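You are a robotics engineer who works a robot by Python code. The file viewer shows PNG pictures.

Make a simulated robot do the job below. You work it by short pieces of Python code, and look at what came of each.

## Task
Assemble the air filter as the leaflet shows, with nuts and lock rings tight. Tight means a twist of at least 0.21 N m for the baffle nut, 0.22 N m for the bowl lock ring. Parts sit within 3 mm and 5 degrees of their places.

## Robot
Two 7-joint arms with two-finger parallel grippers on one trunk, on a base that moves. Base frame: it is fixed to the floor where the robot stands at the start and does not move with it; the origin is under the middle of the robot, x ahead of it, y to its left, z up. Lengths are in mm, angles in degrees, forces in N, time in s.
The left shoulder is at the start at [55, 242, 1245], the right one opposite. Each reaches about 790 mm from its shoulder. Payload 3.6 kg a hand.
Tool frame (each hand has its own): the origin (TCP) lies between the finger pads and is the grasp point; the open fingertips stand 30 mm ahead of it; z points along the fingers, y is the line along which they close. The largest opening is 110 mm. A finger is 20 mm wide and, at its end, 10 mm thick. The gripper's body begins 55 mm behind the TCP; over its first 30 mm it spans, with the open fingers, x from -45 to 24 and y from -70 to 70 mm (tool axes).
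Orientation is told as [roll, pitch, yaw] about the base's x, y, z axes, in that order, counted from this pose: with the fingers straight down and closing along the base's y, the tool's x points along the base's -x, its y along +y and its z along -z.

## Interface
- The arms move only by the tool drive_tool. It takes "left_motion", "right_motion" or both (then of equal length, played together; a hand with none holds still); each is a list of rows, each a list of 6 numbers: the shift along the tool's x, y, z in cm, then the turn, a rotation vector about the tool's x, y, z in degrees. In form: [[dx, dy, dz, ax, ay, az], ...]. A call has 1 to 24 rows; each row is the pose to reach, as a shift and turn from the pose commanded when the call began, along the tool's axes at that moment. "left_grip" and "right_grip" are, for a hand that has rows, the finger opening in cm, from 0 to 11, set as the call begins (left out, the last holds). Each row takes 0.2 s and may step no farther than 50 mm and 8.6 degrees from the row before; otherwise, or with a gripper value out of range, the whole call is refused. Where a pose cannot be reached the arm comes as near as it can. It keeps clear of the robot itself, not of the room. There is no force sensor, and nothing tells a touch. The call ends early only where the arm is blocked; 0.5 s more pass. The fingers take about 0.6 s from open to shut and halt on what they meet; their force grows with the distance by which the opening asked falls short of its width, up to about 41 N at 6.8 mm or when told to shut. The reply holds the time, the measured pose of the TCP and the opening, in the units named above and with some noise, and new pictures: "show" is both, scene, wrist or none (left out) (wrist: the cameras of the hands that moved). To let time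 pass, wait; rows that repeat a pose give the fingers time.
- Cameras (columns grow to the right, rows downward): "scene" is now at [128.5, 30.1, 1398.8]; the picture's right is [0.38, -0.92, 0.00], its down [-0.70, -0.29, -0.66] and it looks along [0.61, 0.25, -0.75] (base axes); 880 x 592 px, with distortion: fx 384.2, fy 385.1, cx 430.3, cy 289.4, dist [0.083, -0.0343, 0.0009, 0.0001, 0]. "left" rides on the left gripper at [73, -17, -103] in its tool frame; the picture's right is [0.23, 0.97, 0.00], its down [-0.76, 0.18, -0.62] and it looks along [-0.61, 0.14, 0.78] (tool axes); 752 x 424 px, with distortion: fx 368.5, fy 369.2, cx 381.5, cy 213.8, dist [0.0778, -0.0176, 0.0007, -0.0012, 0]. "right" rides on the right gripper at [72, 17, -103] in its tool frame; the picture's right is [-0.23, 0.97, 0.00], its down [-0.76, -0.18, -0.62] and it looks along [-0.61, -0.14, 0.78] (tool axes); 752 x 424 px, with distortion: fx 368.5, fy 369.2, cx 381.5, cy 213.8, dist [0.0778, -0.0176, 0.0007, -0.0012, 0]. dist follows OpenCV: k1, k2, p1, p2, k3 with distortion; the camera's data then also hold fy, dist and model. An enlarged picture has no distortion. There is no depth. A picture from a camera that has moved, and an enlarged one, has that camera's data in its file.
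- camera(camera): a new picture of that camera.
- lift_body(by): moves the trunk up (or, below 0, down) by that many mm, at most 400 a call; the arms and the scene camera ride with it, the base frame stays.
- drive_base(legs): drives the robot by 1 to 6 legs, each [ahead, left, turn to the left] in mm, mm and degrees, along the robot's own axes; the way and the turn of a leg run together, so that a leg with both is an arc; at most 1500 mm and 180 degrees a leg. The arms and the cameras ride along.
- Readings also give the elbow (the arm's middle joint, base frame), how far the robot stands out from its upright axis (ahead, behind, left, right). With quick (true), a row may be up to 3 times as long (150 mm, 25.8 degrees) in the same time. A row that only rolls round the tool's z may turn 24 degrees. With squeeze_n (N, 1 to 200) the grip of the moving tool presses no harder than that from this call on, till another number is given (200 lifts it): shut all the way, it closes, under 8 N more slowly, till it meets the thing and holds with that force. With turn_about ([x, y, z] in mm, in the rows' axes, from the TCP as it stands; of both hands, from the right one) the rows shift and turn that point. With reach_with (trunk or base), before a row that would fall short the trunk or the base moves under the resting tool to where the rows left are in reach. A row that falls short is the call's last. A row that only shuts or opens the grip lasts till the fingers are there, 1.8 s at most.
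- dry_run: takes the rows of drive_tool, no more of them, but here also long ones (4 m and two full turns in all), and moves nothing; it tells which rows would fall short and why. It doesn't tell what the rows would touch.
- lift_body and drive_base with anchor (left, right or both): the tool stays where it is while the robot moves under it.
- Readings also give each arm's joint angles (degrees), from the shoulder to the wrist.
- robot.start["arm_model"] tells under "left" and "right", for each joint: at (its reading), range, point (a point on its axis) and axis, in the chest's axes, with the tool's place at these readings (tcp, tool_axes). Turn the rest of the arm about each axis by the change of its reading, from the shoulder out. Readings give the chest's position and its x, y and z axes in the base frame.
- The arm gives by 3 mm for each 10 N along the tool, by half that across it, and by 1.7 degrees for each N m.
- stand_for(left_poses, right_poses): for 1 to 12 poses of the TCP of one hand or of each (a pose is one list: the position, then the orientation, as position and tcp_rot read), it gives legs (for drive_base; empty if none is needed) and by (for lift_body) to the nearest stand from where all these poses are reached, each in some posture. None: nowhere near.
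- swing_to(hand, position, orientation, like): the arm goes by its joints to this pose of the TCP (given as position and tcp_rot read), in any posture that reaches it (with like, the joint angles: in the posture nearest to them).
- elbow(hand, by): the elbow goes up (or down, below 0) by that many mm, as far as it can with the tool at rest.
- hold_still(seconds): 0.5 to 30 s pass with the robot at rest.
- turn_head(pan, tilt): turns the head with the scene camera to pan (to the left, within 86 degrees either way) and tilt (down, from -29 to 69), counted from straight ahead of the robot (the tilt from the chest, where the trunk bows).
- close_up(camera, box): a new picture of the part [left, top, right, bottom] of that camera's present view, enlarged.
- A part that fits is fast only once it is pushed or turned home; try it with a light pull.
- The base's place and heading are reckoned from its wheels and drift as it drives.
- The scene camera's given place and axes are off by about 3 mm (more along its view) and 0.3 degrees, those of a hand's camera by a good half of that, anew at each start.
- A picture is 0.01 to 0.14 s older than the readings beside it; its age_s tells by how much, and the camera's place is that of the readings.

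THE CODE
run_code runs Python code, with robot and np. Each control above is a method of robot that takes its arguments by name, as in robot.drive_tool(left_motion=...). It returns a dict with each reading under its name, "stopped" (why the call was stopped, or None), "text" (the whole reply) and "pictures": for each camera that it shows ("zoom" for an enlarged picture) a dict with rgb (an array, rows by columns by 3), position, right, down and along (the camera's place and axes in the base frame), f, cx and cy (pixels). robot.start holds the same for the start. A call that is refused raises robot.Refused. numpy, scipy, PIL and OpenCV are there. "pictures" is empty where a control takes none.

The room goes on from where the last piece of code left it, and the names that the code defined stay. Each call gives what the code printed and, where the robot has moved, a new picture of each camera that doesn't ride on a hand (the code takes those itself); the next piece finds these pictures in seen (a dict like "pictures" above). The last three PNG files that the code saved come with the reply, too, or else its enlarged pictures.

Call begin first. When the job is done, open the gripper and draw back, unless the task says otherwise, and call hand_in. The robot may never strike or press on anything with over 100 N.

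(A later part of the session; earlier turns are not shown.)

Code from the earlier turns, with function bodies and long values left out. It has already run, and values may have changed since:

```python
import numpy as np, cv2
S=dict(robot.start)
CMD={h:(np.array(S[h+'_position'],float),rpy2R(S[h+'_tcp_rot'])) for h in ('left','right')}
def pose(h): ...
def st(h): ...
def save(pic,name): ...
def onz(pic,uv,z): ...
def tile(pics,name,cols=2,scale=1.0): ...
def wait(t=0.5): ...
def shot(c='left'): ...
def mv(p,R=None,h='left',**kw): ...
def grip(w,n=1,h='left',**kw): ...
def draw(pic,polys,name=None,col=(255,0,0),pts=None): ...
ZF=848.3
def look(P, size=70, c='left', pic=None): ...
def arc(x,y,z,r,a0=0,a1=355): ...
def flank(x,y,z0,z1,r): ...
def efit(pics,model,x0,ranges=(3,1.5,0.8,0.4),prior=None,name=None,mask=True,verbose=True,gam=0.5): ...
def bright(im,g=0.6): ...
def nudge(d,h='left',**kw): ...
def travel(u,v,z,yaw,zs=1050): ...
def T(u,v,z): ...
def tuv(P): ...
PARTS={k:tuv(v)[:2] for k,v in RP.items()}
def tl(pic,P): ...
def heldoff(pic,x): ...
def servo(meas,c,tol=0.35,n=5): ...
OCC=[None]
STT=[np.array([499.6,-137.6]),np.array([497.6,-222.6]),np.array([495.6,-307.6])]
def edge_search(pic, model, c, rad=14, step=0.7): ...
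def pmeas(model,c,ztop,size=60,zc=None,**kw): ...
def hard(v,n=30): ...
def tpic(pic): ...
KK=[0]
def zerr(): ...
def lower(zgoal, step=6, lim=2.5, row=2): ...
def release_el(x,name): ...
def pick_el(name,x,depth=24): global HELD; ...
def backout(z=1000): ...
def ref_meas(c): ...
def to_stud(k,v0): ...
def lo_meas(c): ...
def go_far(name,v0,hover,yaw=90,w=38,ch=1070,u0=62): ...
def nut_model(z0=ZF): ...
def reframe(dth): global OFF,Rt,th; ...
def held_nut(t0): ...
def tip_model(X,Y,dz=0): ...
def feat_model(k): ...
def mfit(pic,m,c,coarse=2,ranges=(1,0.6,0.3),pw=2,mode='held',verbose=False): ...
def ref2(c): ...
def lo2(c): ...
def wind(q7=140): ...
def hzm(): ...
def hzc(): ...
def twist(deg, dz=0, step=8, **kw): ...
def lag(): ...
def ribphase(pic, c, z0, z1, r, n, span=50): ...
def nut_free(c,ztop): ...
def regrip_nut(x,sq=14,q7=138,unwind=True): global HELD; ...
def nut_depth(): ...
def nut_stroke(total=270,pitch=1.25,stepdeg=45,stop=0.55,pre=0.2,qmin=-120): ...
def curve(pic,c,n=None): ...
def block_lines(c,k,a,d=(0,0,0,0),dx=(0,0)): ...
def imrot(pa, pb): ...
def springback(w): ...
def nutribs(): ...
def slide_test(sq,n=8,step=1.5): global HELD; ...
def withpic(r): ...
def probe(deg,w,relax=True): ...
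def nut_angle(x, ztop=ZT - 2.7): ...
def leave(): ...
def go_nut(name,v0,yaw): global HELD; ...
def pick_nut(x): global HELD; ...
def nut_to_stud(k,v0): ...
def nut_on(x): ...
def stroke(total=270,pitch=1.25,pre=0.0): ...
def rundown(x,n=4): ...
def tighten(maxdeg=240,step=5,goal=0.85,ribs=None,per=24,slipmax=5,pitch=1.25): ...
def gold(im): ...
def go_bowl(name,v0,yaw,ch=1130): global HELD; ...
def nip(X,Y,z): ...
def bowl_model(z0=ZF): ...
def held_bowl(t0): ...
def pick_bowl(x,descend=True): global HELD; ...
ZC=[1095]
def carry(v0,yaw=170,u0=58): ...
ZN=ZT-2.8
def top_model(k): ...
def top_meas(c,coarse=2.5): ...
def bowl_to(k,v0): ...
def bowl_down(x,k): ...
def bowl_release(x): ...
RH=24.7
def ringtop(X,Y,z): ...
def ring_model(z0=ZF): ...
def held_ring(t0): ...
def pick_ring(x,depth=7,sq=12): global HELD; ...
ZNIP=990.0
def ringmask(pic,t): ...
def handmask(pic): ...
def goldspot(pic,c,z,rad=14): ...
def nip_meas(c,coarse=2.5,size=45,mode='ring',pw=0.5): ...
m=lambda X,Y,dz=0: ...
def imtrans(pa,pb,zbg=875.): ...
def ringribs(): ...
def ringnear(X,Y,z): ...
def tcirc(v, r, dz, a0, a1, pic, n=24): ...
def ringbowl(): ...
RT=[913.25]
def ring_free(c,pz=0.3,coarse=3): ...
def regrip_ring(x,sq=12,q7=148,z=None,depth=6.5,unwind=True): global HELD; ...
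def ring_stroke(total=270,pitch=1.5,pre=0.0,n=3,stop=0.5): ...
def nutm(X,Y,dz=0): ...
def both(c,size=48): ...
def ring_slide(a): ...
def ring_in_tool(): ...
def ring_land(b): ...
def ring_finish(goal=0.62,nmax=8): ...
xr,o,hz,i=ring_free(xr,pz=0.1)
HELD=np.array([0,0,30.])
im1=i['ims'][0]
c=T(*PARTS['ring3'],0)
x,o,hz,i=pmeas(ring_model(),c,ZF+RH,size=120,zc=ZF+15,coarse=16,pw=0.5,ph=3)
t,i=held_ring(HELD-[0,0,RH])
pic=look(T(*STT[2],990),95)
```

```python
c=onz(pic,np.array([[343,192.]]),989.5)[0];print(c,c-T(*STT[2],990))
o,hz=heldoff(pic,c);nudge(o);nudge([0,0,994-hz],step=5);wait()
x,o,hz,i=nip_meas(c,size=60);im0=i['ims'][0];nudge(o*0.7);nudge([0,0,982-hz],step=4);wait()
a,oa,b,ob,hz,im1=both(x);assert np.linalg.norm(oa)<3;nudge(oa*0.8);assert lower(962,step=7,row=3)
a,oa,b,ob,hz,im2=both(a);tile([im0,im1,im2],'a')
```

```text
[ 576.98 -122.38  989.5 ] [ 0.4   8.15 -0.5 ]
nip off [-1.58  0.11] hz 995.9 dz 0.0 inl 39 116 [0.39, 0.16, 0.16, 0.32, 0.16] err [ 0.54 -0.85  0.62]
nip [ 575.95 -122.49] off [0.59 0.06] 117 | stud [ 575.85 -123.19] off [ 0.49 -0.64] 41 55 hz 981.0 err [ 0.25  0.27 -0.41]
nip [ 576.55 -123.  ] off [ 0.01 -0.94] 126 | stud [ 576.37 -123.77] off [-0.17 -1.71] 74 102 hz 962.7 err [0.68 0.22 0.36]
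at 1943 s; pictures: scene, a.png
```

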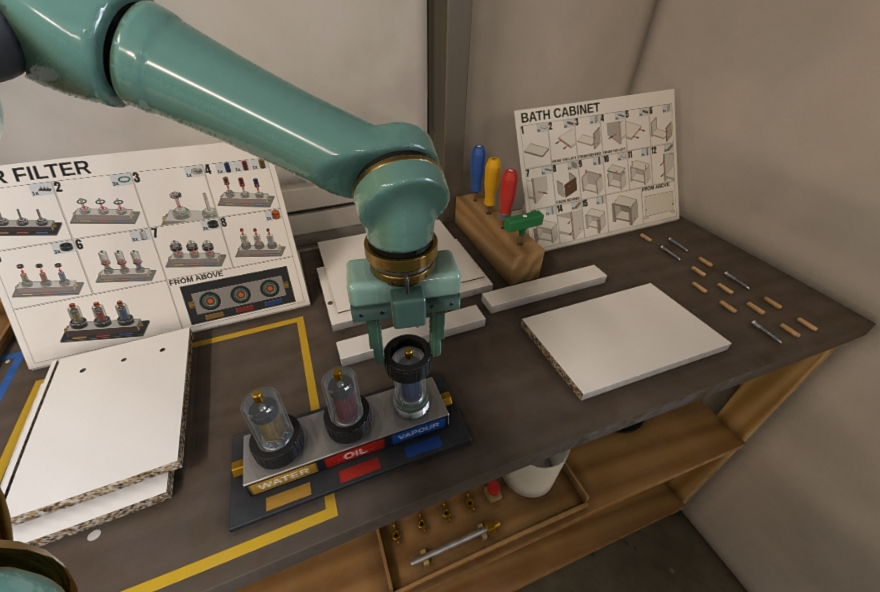

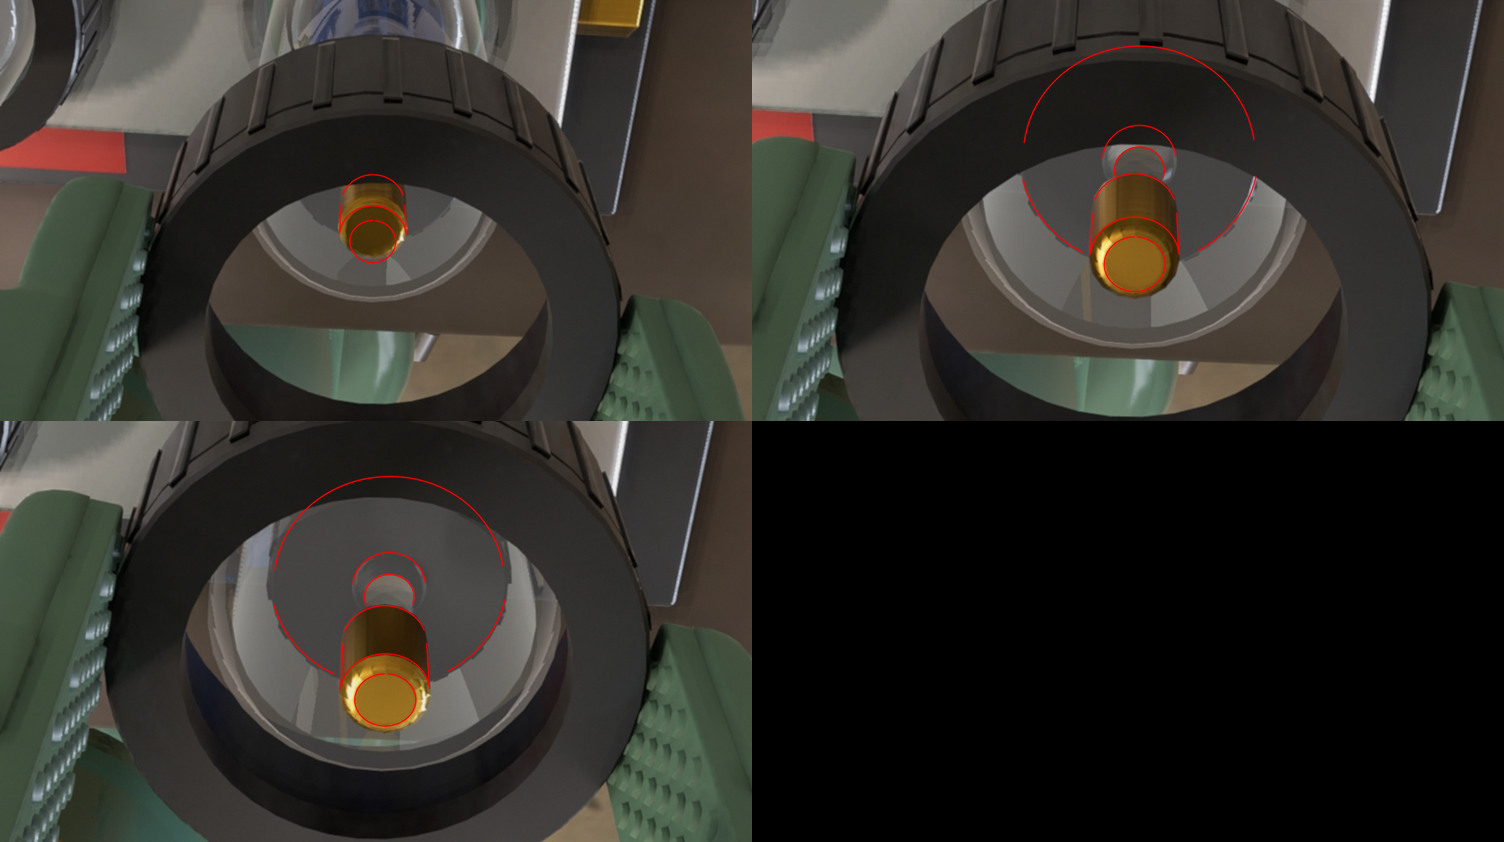

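```python
_both=both;BL=[]
def both(c,size=48):
    r=_both(c,size);BL.append(r[2][:2]);return r
a,b,im=ring_slide(a);bm=np.median(BL,0);print(bm);save(im,'a')
```

```text
nip [ 576.58 -123.  ] off [ 0.04 -0.94] 128 | stud [ 576.33 -123.79] off [-0.21 -1.73] 79 107 hz 962.7 err [0.68 0.22 0.36]
nip [ 576.27 -122.45] off [ 0.44 -0.2 ] 126 | stud [ 576.07 -123.22] off [ 0.24 -0.96] 71 101 hz 962.0 err [-1.09  0.56  0.26]
nip [ 576.27 -122.46] off [ 0.42 -0.19] 127 | stud [ 576.   -123.26] off [ 0.15 -0.99] 87 104 hz 962.1 err [-1.4   0.9   0.26]
nip [ 577.67 -122.15] off [0.51 1.34] 129 | stud [ 577.43 -122.95] off [0.27 0.54] 80 97 hz 961.5 err [ 1.13  0.55 -0.24]
nip [ 576.4 -122. ] off [ 0.24 -0.12] 118 | stud [ 576.18 -122.76] off [ 0.02 -0.88] 74 104 hz 961.9 err [-0.82  1.37 -0.04]
nip [ 577.37 -122.66] off [-0.18  0.68] 134 | stud [ 576.81 -123.37] off [-0.73 -0.03] 84 130 hz 951.2 err [ 0.48 -0.93  0.76]
nip [ 576.65 -121.9 ] off [0.89 0.26] 135 | stud [ 575.96 -122.77] off [ 0.2  -0.61] 65 117 hz 939.9 err [-0.79  0.48  0.06]
nip [ 576.24 -123.87] off [0.52 0.58] 122 | stud [ 575.07 -124.33] off [-0.66  0.12] 41 88 hz 927.7 err [-0.3  -0.65 -0.74]
nip [ 576.9  -123.07] off [0.73 0.61] 102 | stud [ 576.14 -122.7 ] off [-0.03  0.98] 30 49 hz 917.7 err [-0.21  0.08  1.06]
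nip [ 577.74 -122.27] off [0.87 1.07] 89 | stud [ 576.56 -122.89] off [-0.3   0.45] 35 48 hz 910.5 err [ 1.31 -0.71 -1.34]
nip [ 576.9  -121.91] off [1.67 0.78] 90 | stud [ 576.07 -122.78] off [ 0.84 -0.09] 36 45 hz 909.4 err [-0.18 -0.52 -1.04]
nip [ 576.83 -121.92] off [1.25 1.05] 100 | stud [ 575.96 -122.77] off [0.38 0.19] 38 45 hz 908.9 err [-0.47 -0.76 -1.54]
[ 576.11 -122.92]
at 1965 s; pictures: scene, a.png
```

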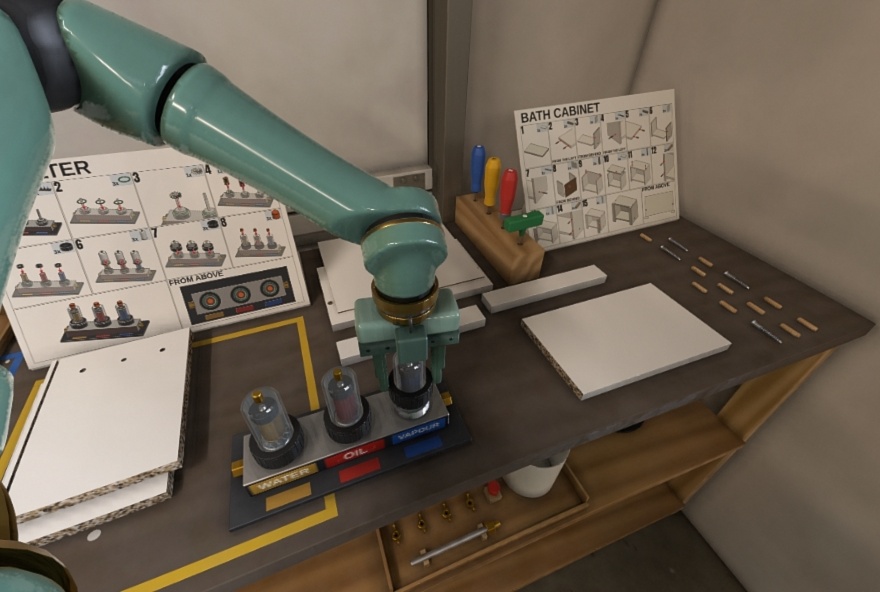

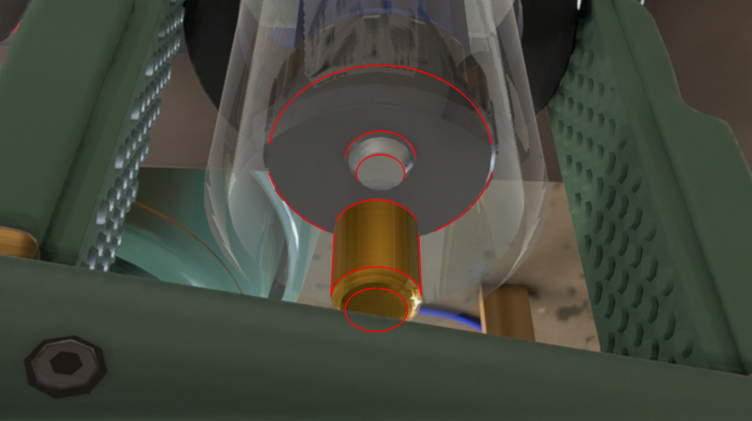

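```python
i=ring_land(bm);save(bright(i['ims'][0]),'a');save(look(np.r_[bm,905],70,'scene'),'b');st('left')
```

```text
902.5 901.9 [0.18 0.43]
901.0 900.6 [0.89 0.73]
899.5 899.3 [1.04 1.39]
898.0 897.1 [0.97 0.65]
mean off [0.77 0.8 ]
896.5 897.4 [-0.81 -0.66]
895.0 895.8 [-0.61 -1.38]
893.5 893.3 [-0.02 -0.76]
892.0 891.7 [-0.59 -1.06]
890.5 890.4 [-0.22 -0.35]
889.0 889.4 [0.65 0.3 ]
887.5 889.4 [0.7 0.3]
ring in tool [-0.56 -0.12 23.26] 75 95 [-1.03 -0.08 23.24]
left [ 578.2 -122.5  937.2] [   0.    -0.1 -169.7] w 56.1 q [-49.3 139.   40.5 121.4 -99.2  65.   90.8] t 1978.9
at 1979 s; pictures: scene, a.png, b.png
```

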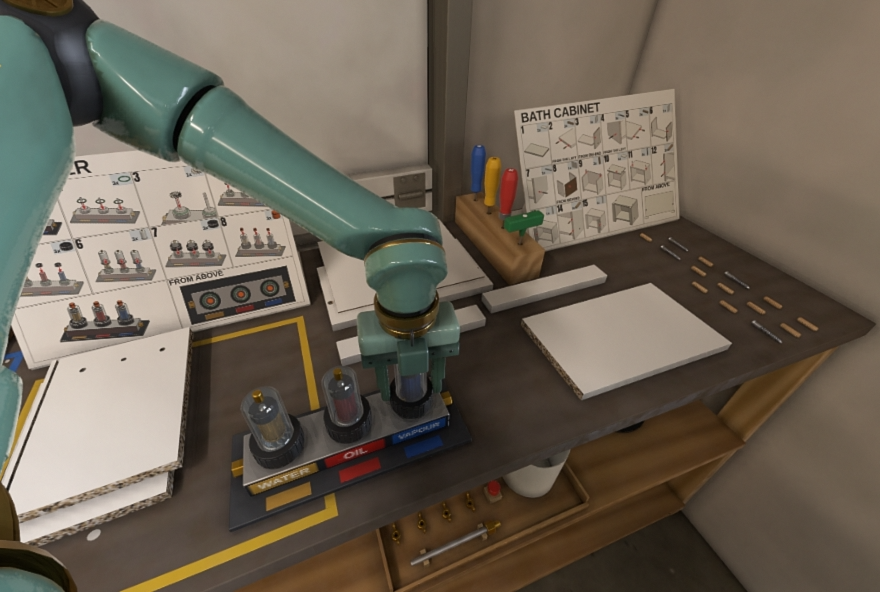

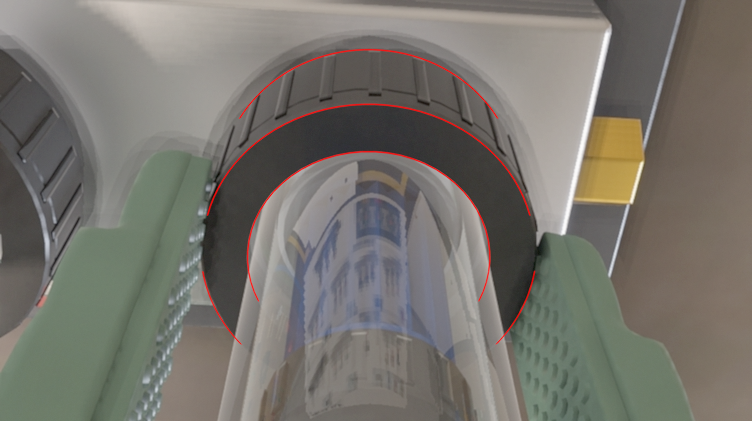

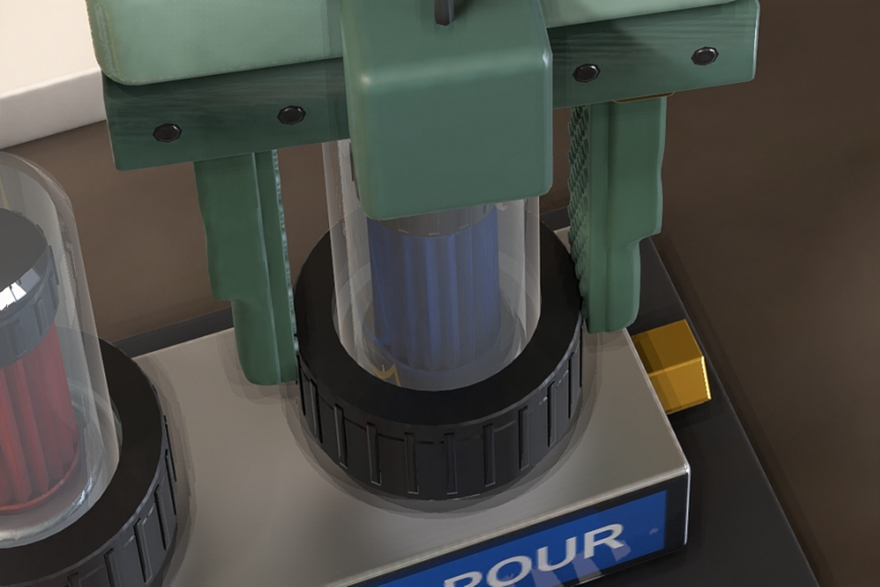

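```python
RT[0]=914.0;HELD=np.array([-0.7,-0.1,23.25+RH])
ring_stroke(total=200,pitch=1.5,n=4)
xr,o,hz,i=ring_free(np.r_[bm,0],pz=0.1);RT[0]=xr[2]
for s_ in range(3):
    xr=regrip_ring(xr,z=max(935.8,RT[0]+24.5),sq=14 if s_<2 else 20)
    hit=ring_stroke(total=270,pitch=1.7,pre=0.3 if s_==0 else 0,n=6 if s_<2 else 9,stop=0.4)
    xr,o,hz,i=ring_free(xr,pz=0.1);RT[0]=xr[2]
    if hit: break
save(bright(i['ims'][0]),'a')
```

```text
lag -0.07 hz 889.0 cmd 887.6 [0.35 0.14] slip 1.5 q7 41.1 w 55.7
 lag -0.07 hz 888.0 cmd 887.6 [0.97 0.29] slip 1.7 q7 -8.0 w 55.6
 lag 0.19 hz 887.8 cmd 887.6 [ 0.66 -0.21] slip 1.8 q7 -57.9 w 55.4
 lag 0.08 hz 887.0 cmd 887.6 [ 0.74 -0.27] slip 3.2 q7 -107.5 w 55.5
  ring [ 576.53 -123.19  912.77] in tool [-0.54 -0.13 22.19] inl 67 97 tcpz 935.0
  ring [ 577.15 -122.18  912.68] in tool [-0.01  0.16 24.13] inl 82 106 tcpz 936.8
  ring [ 575.87 -122.66  913.19] in tool [ 0.46 -0.11 23.66] inl 82 98 tcpz 936.9
w 56.9
 lag -0.13 hz 887.8 cmd 888.4 [0.09 0.16] slip 0.1 q7 100.6 w 56.9
 lag -0.18 hz 888.1 cmd 888.2 [ 0.39 -0.49] slip -0.3 q7 56.4 w 56.9
 lag -0.1 hz 887.6 cmd 888.0 [ 1.5  -0.47] slip 0.6 q7 12.3 w 56.9
 lag -0.21 hz 887.4 cmd 887.8 [0.29 0.23] slip -0.3 q7 -32.5 w 56.9
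 lag -0.01 hz 886.7 cmd 887.5 [ 0.71 -0.22] slip 0.1 q7 -77.8 w 56.9
 lag -0.06 hz 886.6 cmd 887.3 [ 1.66 -0.8 ] slip 0.3 q7 -122.9 w 56.9
  ring [ 577.38 -123.29  911.55] in tool [ 0.71 -0.18 23.43] inl 75 98 tcpz 935.0
  ring [ 577.   -123.21  911.59] in tool [-0.48 -0.37 25.2 ] inl 77 105 tcpz 936.8
  ring [ 576.71 -122.62  911.35] in tool [ 0.34  0.41 25.38] inl 77 104 tcpz 936.7
  ring [ 577.16 -122.08  911.15] in tool [ 0.23 -0.14 25.02] inl 68 96 tcpz 936.2
w 56.8
 lag -0.12 hz 886.4 cmd 886.1 [ 0.96 -0.96] slip -0.2 q7 101.2 w 56.8
 lag 0.04 hz 886.8 cmd 885.9 [ 1.14 -1.31] slip -0.4 q7 57.5 w 56.8
 lag 0.09 hz 885.4 cmd 885.8 [ 0.58 -0.59] slip 0.3 q7 13.0 w 56.8
 lag -0.04 hz 885.7 cmd 885.8 [ 0.78 -0.9 ] slip -0.5 q7 -31.6 w 56.8
 lag -0.19 hz 885.5 cmd 885.8 [ 0.37 -0.53] slip -0.2 q7 -77.0 w 56.8
 lag -0.29 hz 885.6 cmd 885.8 [ 1.41 -0.38] slip 0.1 q7 -122.0 w 56.8
  ring [ 576.69 -122.92  910.56] in tool [ 0.44 -0.21 24.73] inl 75 97 tcpz 935.3
  ring [ 576.6  -122.74  910.33] in tool [ 0.2   0.53 26.39] inl 77 106 tcpz 936.7
  ring [ 576.6  -122.72  910.35] in tool [ 0.29  0.05 25.91] inl 76 106 tcpz 936.3
  ring [ 576.87 -123.16  910.69] in tool [ 0.39 -0.13 25.41] inl 70 97 tcpz 936.1
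w 56.8
 lag -0.12 hz 885.7 cmd 885.5 [ 0.62 -0.81] slip 0.1 q7 115.3 w 56.8
 lag -0.01 hz 885.7 cmd 885.4 [ 0.6  -1.11] slip -0.2 q7 86.4 w 56.8
 lag -0.14 hz 885.2 cmd 885.4 [ 0.65 -1.19] slip -0.2 q7 56.7 w 56.8
 lag -0.34 hz 884.9 cmd 885.4 [ 0.73 -1.12] slip 0.5 q7 26.7 w 56.8
 lag 0.28 hz 885.5 cmd 885.4 [ 0.42 -0.18] slip 0.2 q7 -2.4 w 56.8
 lag 0.02 hz 885.1 cmd 885.4 [ 0.88 -1.52] slip -0.4 q7 -32.6 w 56.8
 lag -0.06 hz 884.1 cmd 885.4 [ 0.33 -0.78] slip -0.3 q7 -62.5 w 56.6
 lag -0.13 hz 884.3 cmd 885.4 [ 0.99 -0.7 ] slip 0.0 q7 -92.4 w 56.6
 lag -0.1 hz 884.3 cmd 885.4 [ 0.38 -1.02] slip 0.0 q7 -122.5 w 56.6
  ring [ 576.13 -123.03  908.89] in tool [ 0.59 -0.12 25.57] inl 75 97 tcpz 934.5
at 2040 s; pictures: scene, a.png
```

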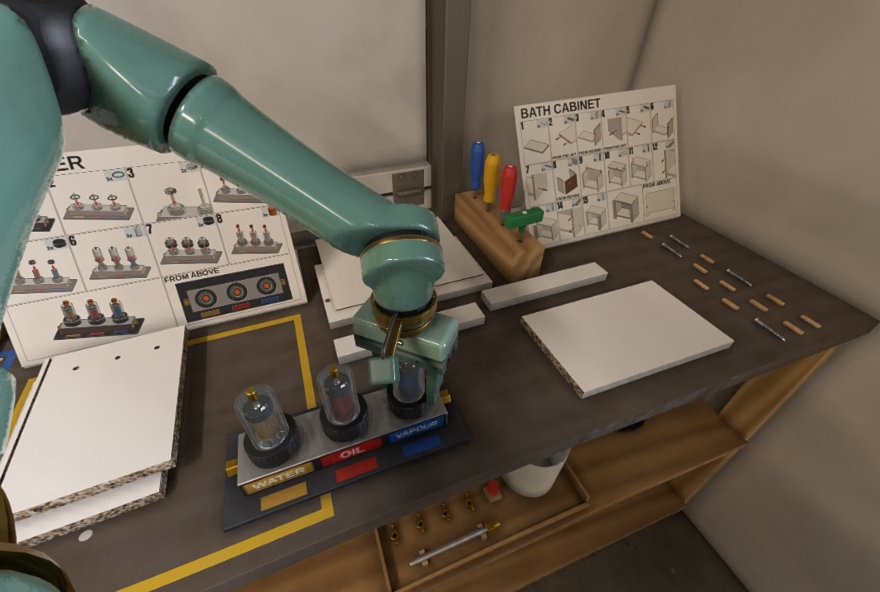

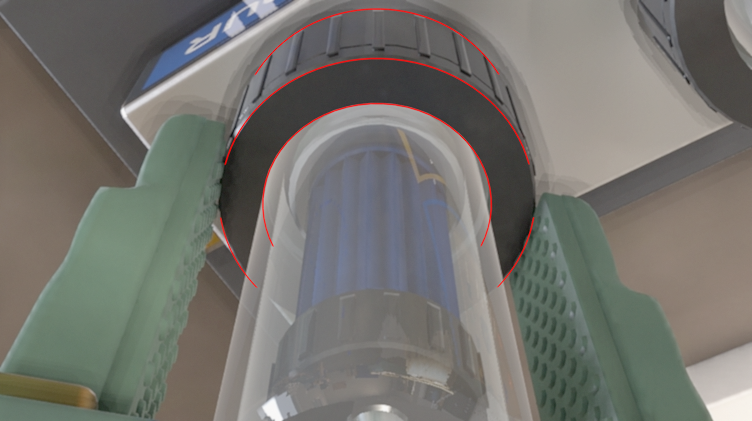

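```python
RT[0]=908.9
xr=regrip_ring(xr,z=935.3,sq=20,q7=134);ZMIN=935.3
hit=ring_stroke(total=255,pitch=1.5,n=17,stop=0.42)
xr,o,hz,i=ring_free(xr,pz=0.1);save(bright(i['ims'][0]),'a')
```

```text
ring [ 576.07 -122.89  908.25] in tool [-1.17  0.9  26.1 ] inl 75 106 tcpz 934.3
  ring [ 576.52 -122.8   908.63] in tool [-0.19  0.59 26.2 ] inl 72 106 tcpz 934.8
  ring [ 576.56 -123.33  907.83] in tool [ 0.67 -0.46 26.6 ] inl 70 106 tcpz 934.4
  ring [ 576.54 -123.27  907.93] in tool [ 0.67 -0.48 26.5 ] inl 74 106 tcpz 934.4
  ring [ 576.89 -123.13  908.41] in tool [-0.26 -0.33 27.29] inl 72 106 tcpz 935.7
  ring [ 576.95 -123.14  908.5 ] in tool [-0.63 -0.11 27.35] inl 69 96 tcpz 935.9
w 54.8
 lag -0.01 hz 884.3 cmd 883.2 [1.3  0.44] slip -0.2 q7 117.5 w 54.8
 lag -0.12 hz 884.2 cmd 883.1 [0.62 0.41] slip -0.1 q7 102.8 w 54.8
 lag -0.09 hz 883.7 cmd 883.1 [0.76 0.48] slip -0.3 q7 87.8 w 54.8
 lag 0.09 hz 883.6 cmd 883.0 [1.21 0.03] slip -0.5 q7 73.5 w 54.8
 lag 0.29 hz 884.1 cmd 882.9 [ 0.59 -0.29] slip 0.1 q7 58.8 w 54.8
 lag 0.56 hz 883.5 cmd 882.9 [ 0.64 -0.11] slip 0.4 q7 44.4 w 54.8
  ring [ 576.25 -122.91  907.58] in tool [-1.04 -0.03 27.98] inl 70 96 tcpz 935.6
at 2056 s; pictures: scene, a.png
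```

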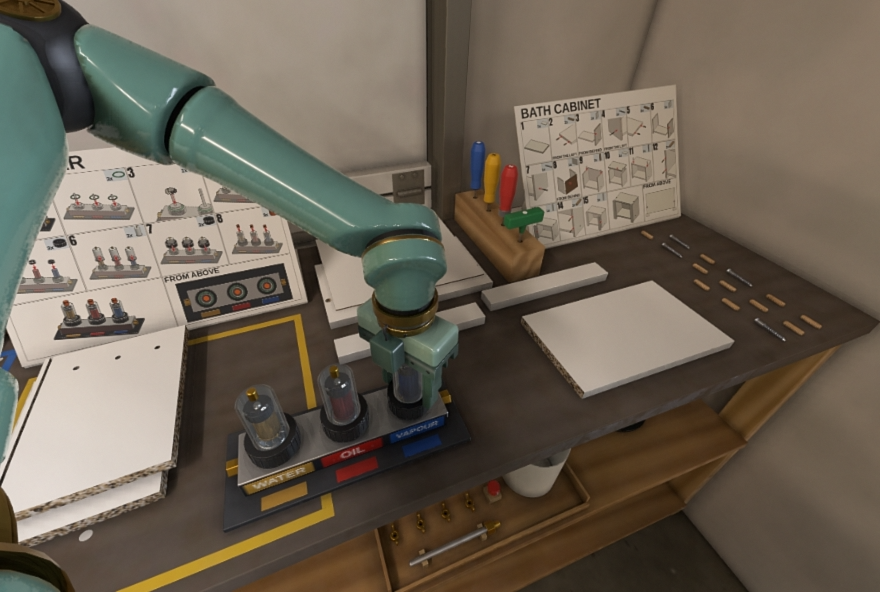

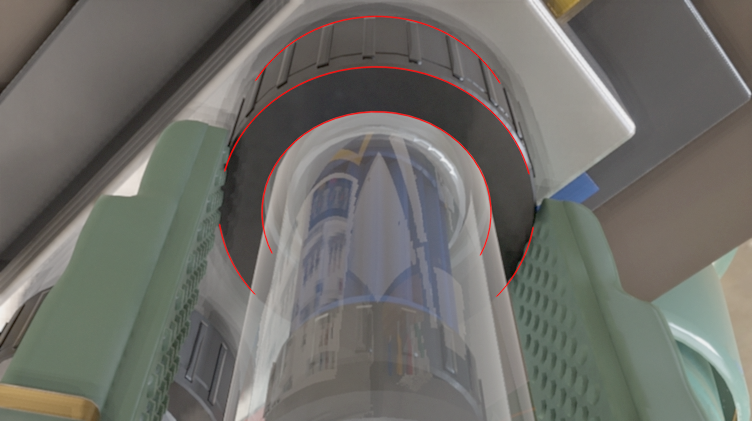

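```python
tq=ring_finish(goal=0.5,nmax=3)
RT[0]=908.0;xr,o,hz,i=ring_free(xr,pz=0.1);save(bright(i['ims'][0]),'a')
```

```text
lag 0.49 883.8 [ 0.38 -0.31] slip 0.2 54.8
lag 0.63 883.2 [ 1.   -0.17] slip 0.7 54.8
lag 0.68 883.5 [ 1.36 -0.16] slip 1.2 55.4
step 4 call s 0.7 turned -2.17 later [] after release -0.73 -> N m 0.43
  ring [ 576.47 -123.29  908.01] in tool [-1.71  0.16 27.27] inl 78 106 tcpz 935.3
at 2059 s; pictures: scene, a.png
```

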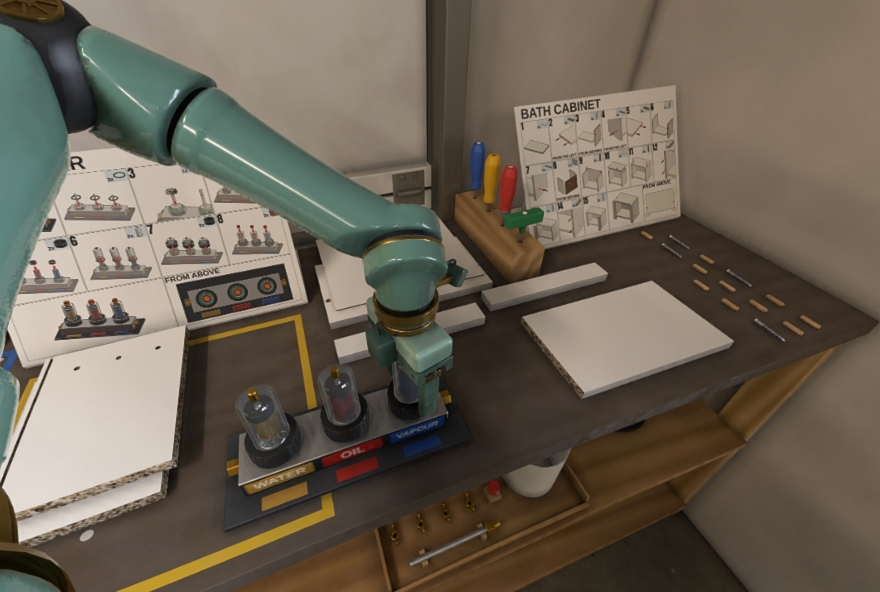

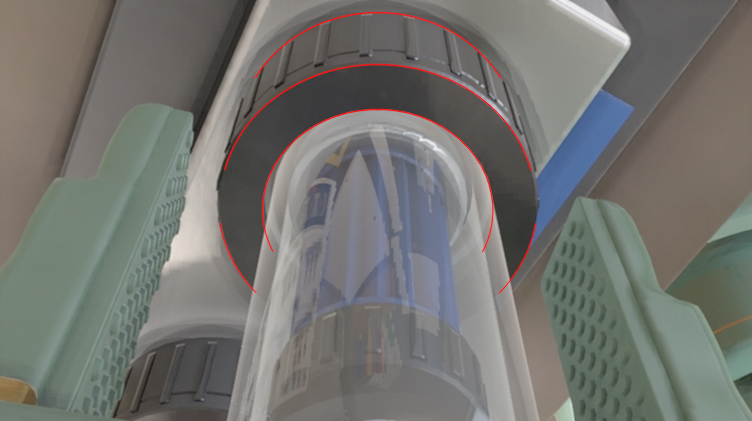

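```python
HELD=np.array([0,0,30.])
nudge([0,0,990-CMD['left'][0][2]],step=10);wait();v,i=ringbowl();im1=i['ims'][0]
leave()
go_far('cap3',410,925,yaw=135,w=36,ch=1090,u0=58)
pic=look(T(*PARTS['cap3'],ZF+10),70)
tile([bright(im1),pic,shot()],'a')
```

```text
fit [ 577.08 -123.39  907.98  576.87 -124.11  989.9 ] inl 177 / 233 [(44, 0.07), (28, 0.1), (6, 0.13), (6, 0.14), (22, 0.16), (71, 0.04), (14, 0.04), (14, 0.15), (28, 0.05)]
nipple - ring [-0.21 -0.72] 907.9751335395862 989.8985916156024
base [ 44.78 435.56   0.  ] -50.9 [559.0, 319.0, 548.0, 569.0]
left [703.9 604.2 923.5] [  0.    0.2 155.2] w 35.8 q [-51.4 138.   16.6  36.3 -59.7  91.6 -46.4] t 2078.3
at 2078 s; pictures: scene, a.png
```

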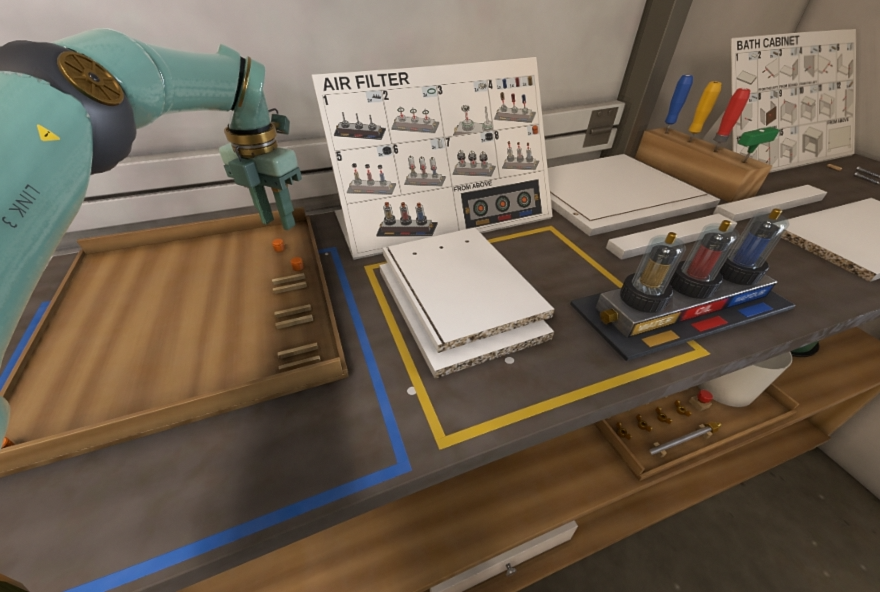

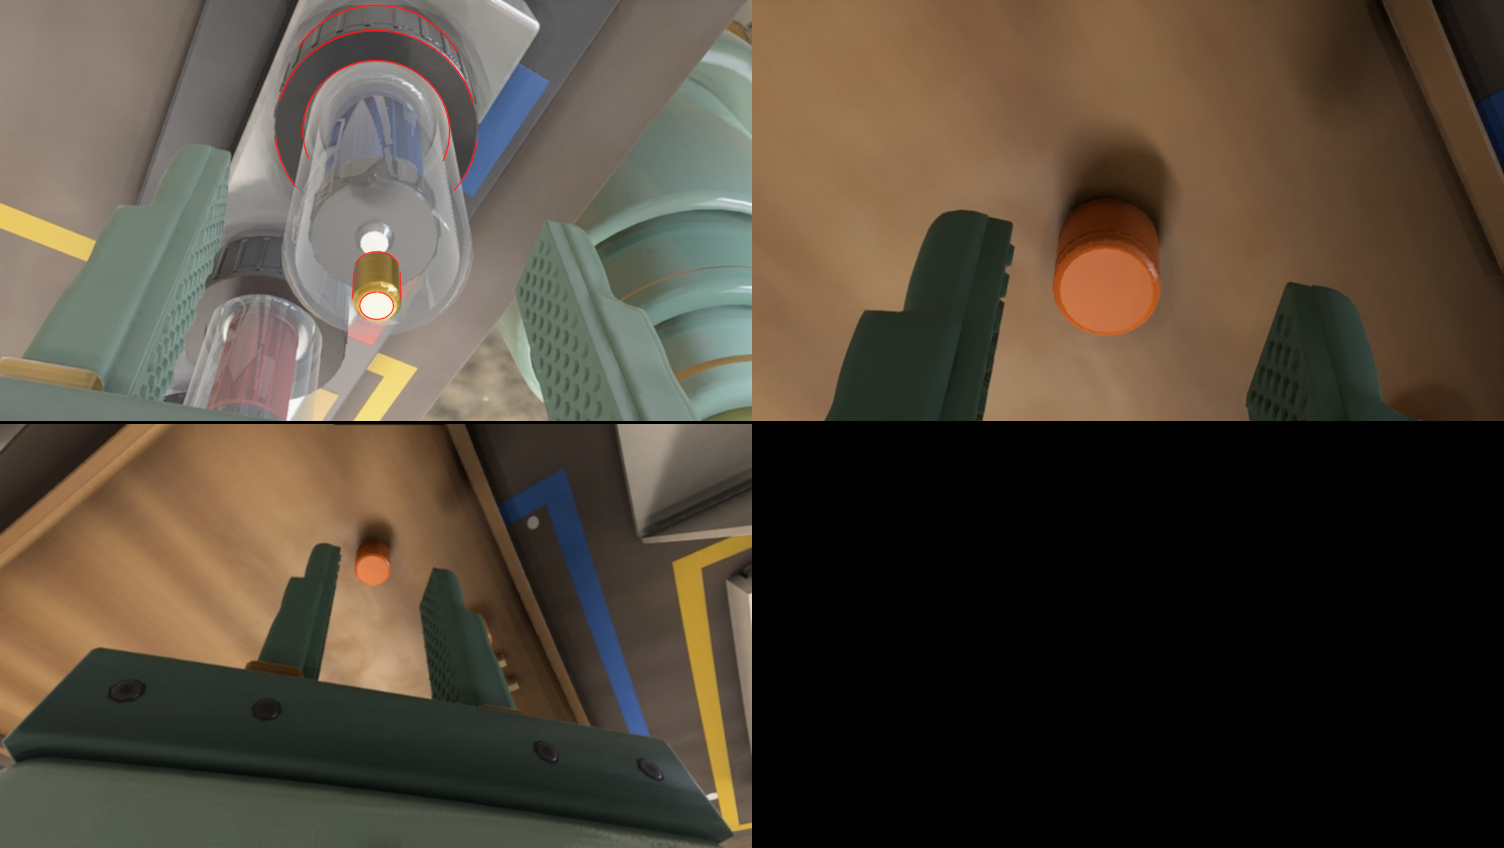

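```python
c=onz(pic,np.array([[354,290.]]),ZF+15)[0];print(tuv(c))
assert mv(np.r_[c[:2],ZF+15+8+30],step=10);wait()
p1=look(np.r_[c[:2],ZF+9],32)
def capm(v): # x,y,ztop,rtop,r,ch,zbot
    return arc(v[0],v[1],v[2],v[3])+arc(v[0],v[1],v[2]-v[5],v[4],100,260)+flank(v[0],v[1],v[6]+1,v[2]-5,v[4])+arc(v[0],v[1],v[6],v[4],-70,70)
c2=edge_search(p1,lambda X,Y:capm([X,Y,ZF+15,7.8,9,1.1,ZF]),c,5,0.3)
v,i=efit([p1],capm,[c2[0],c2[1],ZF+15,7.8,9,1.1,ZF],ranges=(1,0.6,0.3),prior=lambda v:hard([(v[6]-ZF)*8],400));print(v[2]-v[6],tl(p1,v[:3]))
save(i['ims'][0],'a');save(bright(p1['rgb']),'b')
```

```text
[860.71 348.31 863.3 ]
fit [695.17 610.35 865.1    7.69   8.9    1.1  848.3 ] inl 156 / 159 [(71, 0.02), (32, 0.03), (14, 0.01), (14, 0.03), (28, 0.02)]
16.800937467570407 [ 1.07 -0.35 34.8 ]
at 2080 s; pictures: scene, a.png, b.png
```

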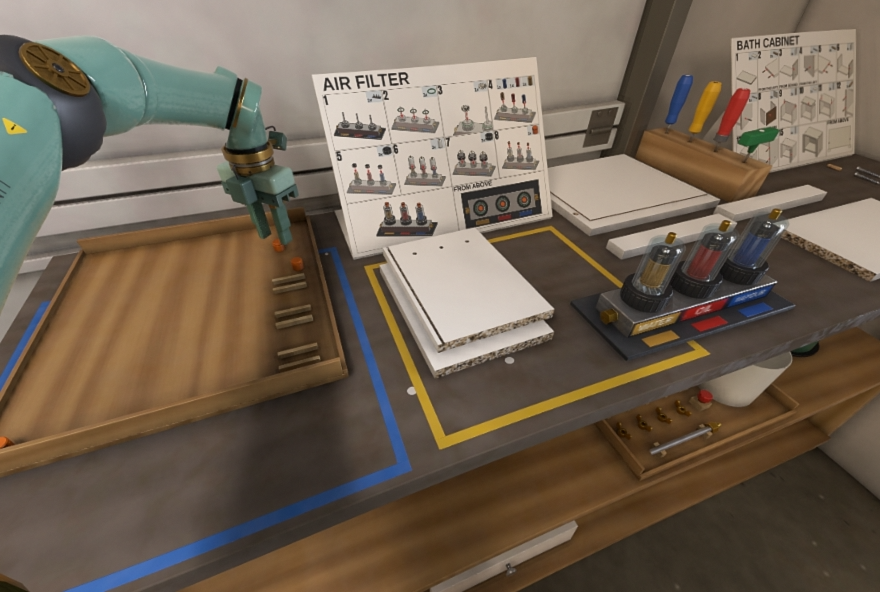

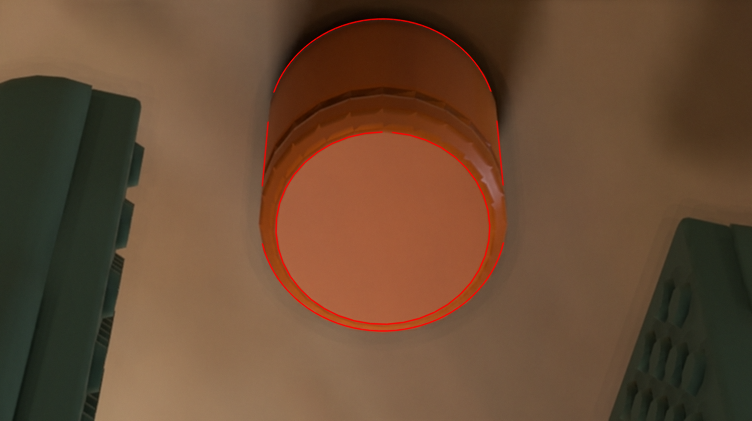

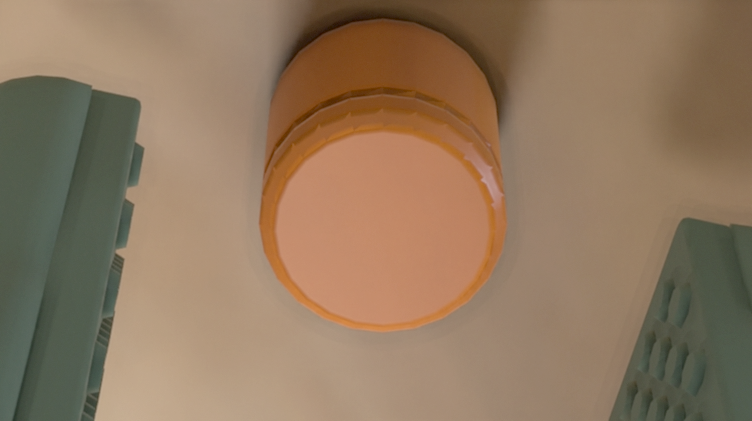

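```python
CH=16.8;CR=8.9
def capc(X,Y,z): return capm([X,Y,z,7.69,CR,1.1,z-CH])
def cap_model(z0=ZF): return lambda X,Y,dz=0,dh=0: capc(X,Y,z0+CH+dz+dh)
def held_cap(t0):
    p,R=pose('left');pic=look(p+R@np.array([0,0,t0[2]+7]),34);q=tpic(pic)
    x,i=efit([q],lambda x:capc(*x),[-t0[0],t0[1],-t0[2]],ranges=(1.0,0.5,0.3),prior=lambda v:hard([(v[2]+t0[2])*1.0],400));return np.array([-x[0],x[1],-x[2]]),i
capmeas=lambda c,coarse=3:pmeas(cap_model(),c,ZF+CH,size=36,zc=ZF+10,ph=5,pw=0.7,ranges=(1,0.5,0.3),coarse=coarse)
def pick_cap(x,tip=4,sq=16,tol=0.6):
    global HELD
    HELD=np.array([0,0,30.])
    x,o,hz,i=capmeas(x);assert i['inl']>70;nudge(o);nudge([0,0,ZF+tip+4-hz],step=5);wait()
    x,o,hz,i=capmeas(x);nudge(np.r_[o*0.8,ZF+tip-hz],step=2);wait()
    x,o,hz,i=servo(capmeas,x,tol,4);im1=i['ims'][0]
    if abs(hz-(ZF+tip))>0.8: nudge([0,0,ZF+tip-hz]);wait()
    print('w',grip(0,squeeze_n=sq));wait()
    x,o,hz,i=capmeas(x);t0=i['t']
    nudge([0,0,30],step=6);wait()
    t,i=held_cap(t0);print('held top',t,'expected',t0,S['left_gripper_width']);HELD=t+[0,0,CH]
    OCC[0]=[(CR+0.6,t[2]-0.5,t[2]+CH+0.5)]
    tile([im1,i['ims'][0]],'a')
grip(32,squeeze_n=200);pick_cap(v)
```

```text
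top in tool [ 0.84  0.52 35.32] dz,dh [0.23 0.  ] off [ 0.55 -0.82] inl 155 159 tcpz 900.7
top in tool [ 1.47 -0.89 22.81] dz,dh [-0.12 -0.  ] off [1.7  0.19] inl 147 159 tcpz 887.8
top in tool [ 0.48 -0.48 15.84] dz,dh [-0.37 -0.01] off [0.61 0.23] inl 146 159 tcpz 880.6
top in tool [-0.84  0.89 16.63] dz,dh [0.12 0.  ] off [-1.15 -0.44] inl 146 159 tcpz 881.9
top in tool [ 0.55  0.14 16.01] dz,dh [0.07 0.  ] off [ 0.42 -0.35] inl 146 159 tcpz 881.2
w 17.4
top in tool [ 0.29  0.01 17.21] dz,dh [0.17 0.  ] off [ 0.27 -0.14] inl 83 83 tcpz 882.5
fit [ -0.25   0.02 -17.19] inl 84 / 84 [(43, 0.02), (17, 0.02), (0, None), (2, 0.04), (22, 0.03)]
held top [ 0.25  0.02 17.19] expected [ 0.29  0.01 17.21] 17.4
at 2091 s; pictures: scene, a.png
```

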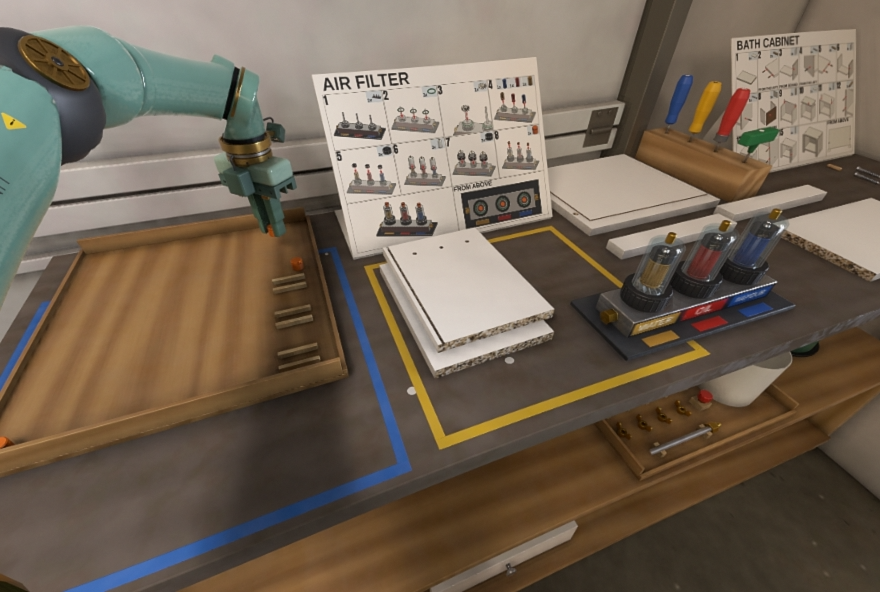

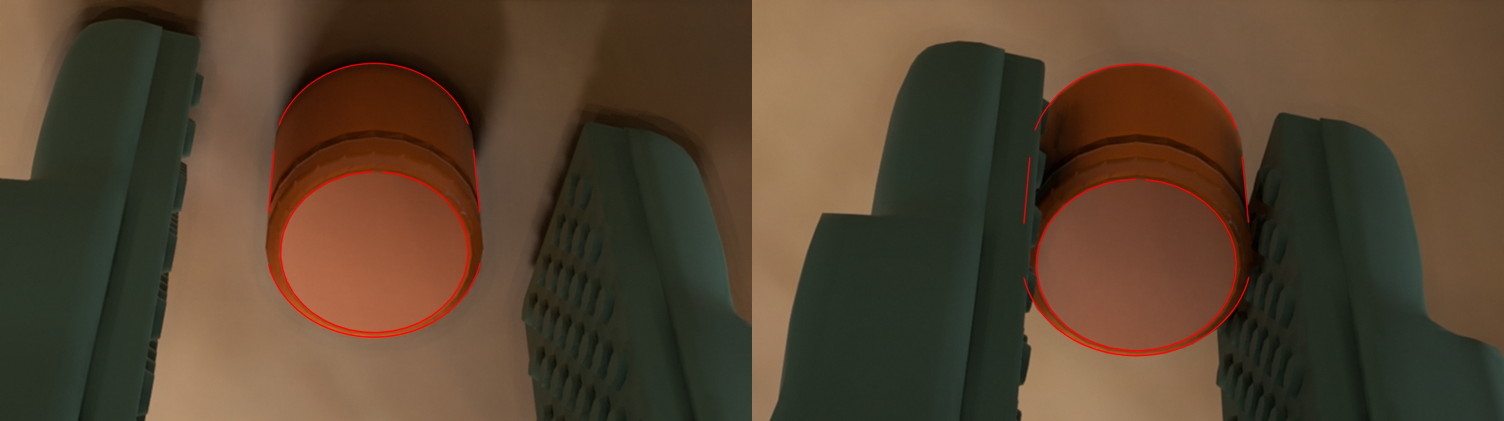

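```python
backout();KK[0]=0;carry(70);travel(STT[0][0]-8,STT[0][1]+7,1022+HELD[2],170,zs=ZC[0])
t,i=held_cap(HELD-[0,0,CH]);print(t)
pic=look(T(*STT[0],970),80);save(draw(pic,[curve(pic,c,30)[0] for c in nip(*T(STT[0][0]-8,STT[0][1]+7,990))]),'a');st('left')
```

```text
base [59.24 60.21  0.  ] -51.4 [531.0, 315.0, 526.0, 555.0]
fit [ -0.39   0.04 -16.79] inl 55 / 84 [(43, 0.19), (18, 0.03), (0, None), (1, 0.01), (22, 0.04)]
[ 0.39  0.04 16.79]
left [ 513.4   34.2 1054.2] [  -0.1   -0.1 -169.6] w 17.4 q [-35.2 138.1  46.1 118.9 -86.9  80.3  77.4] t 2105.6
at 2106 s; pictures: scene, a.png
```

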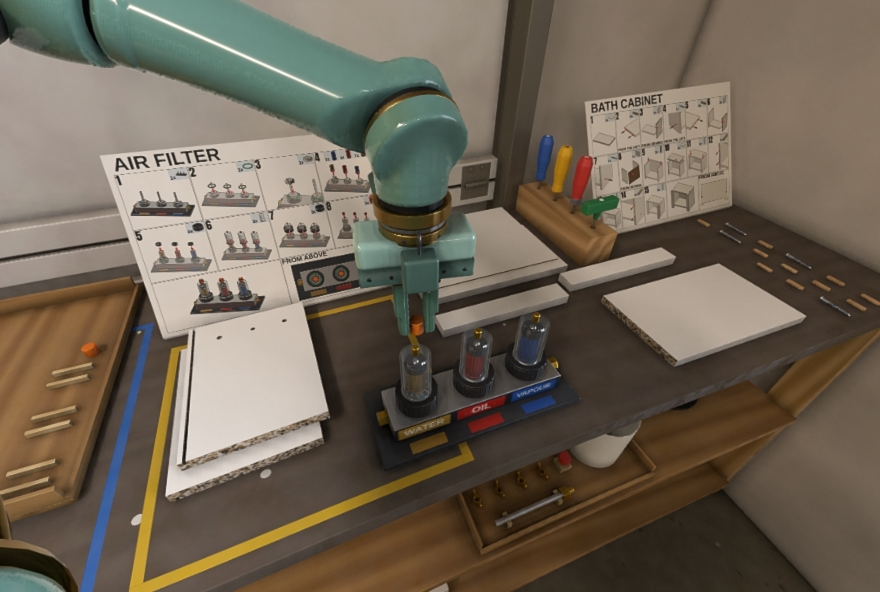

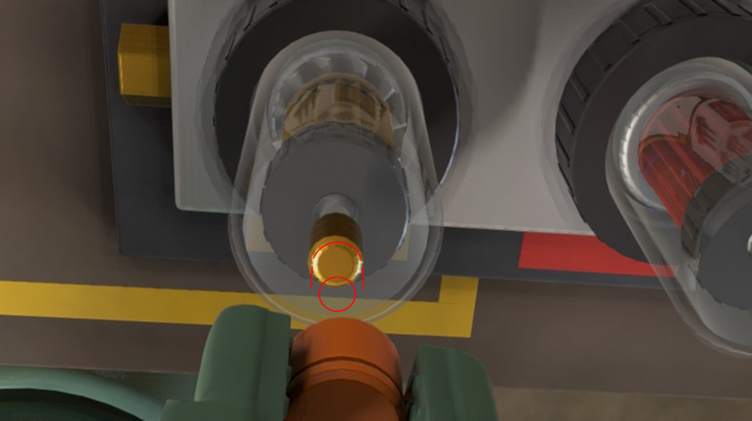

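```python
def nipfull(X,Y,dz=0): return nip(X,Y,ZNIP+dz)+arc(X,Y,ZNIP-1.5+dz,4.65,-80,80)
def refnut(X,Y,dz=0): return arc(X,Y,ZN+dz,13.63,-80,80)+arc(X,Y,ZN+dz,4.3,-70,70)+arc(X,Y,ZN-11.7+dz,14.07,-60,60)
def cap_hi(c,coarse=3):
    pic=look(np.r_[c[:2],975],46)
    a,ia=mfit(pic,nipfull,c,coarse=coarse,pw=2,mode='held',ranges=(0.8,0.5,0.3))
    b,ib=mfit(pic,refnut,a,coarse=2.0,pw=2,mode='held',ranges=(0.7,0.4,0.3))
    o,hz=heldoff(pic,a);print('nip',a,'off',o,'hz',round(hz-a[2],1),ia['inl'],ia['n'],'| nut-nip',b[:2]-a[:2],ib['inl'],ib['n'])
    ia['im']=np.where((ib['ims'][0]!=pic['rgb']).any(2)[...,None],ib['ims'][0],ia['ims'][0]);ia['d']=b[:2]-a[:2];return a,o,hz-a[2],ia
DN=[np.zeros(2)]
def cap_lo(c,coarse=2):
    pic=look(np.r_[c[:2],975],42);d=DN[0]
    m=lambda X,Y,dz=0: nipfull(X,Y,dz)+refnut(X+d[0],Y+d[1],dz)
    a,ia=mfit(pic,m,c,coarse=coarse,pw=1,mode='held',ranges=(0.8,0.5,0.3))
    o,hz=heldoff(pic,a);print('lo',a,'off',o,'hz',round(hz-a[2],1),ia['inl'],ia['n'],[p for p in ia['per']]);return a,o,hz-a[2],ia
c=onz(pic,np.array([[337,263.]]),990)[0]
o,hz=heldoff(pic,c);nudge(np.r_[o,1016-hz],step=4);wait()
a,o,hz,i=cap_hi(c);im1=i['im'];DN[0]=i['d']
nudge(np.r_[o,1005-hz],step=4);wait();a,o,hz,i=cap_hi(a);im2=i['im']
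nudge(np.r_[o*0.8,993-hz],step=4);wait();a,o,hz,i=cap_lo(a);tile([im1,im2,i['ims'][0]],'a')
```

```text
nip [516.99  36.49   0.  ] off [0.64 0.72] hz 1015.7 145 159 | nut-nip [-1.24 -0.32] 44 76
nip [516.86  36.34   0.01] off [-0.73 -0.6 ] hz 1005.6 75 80 | nut-nip [-1.15 -0.34] 54 79
lo [517.27  36.07  -0.04] off [ 0.27 -1.17] hz 994.3 74 102 [(0, None), (0, None), (0, None), (27, 0.05), (0, None), (25, 0.02), (28, 0.24), (22, 0.03)]
at 2110 s; pictures: scene, a.png
```

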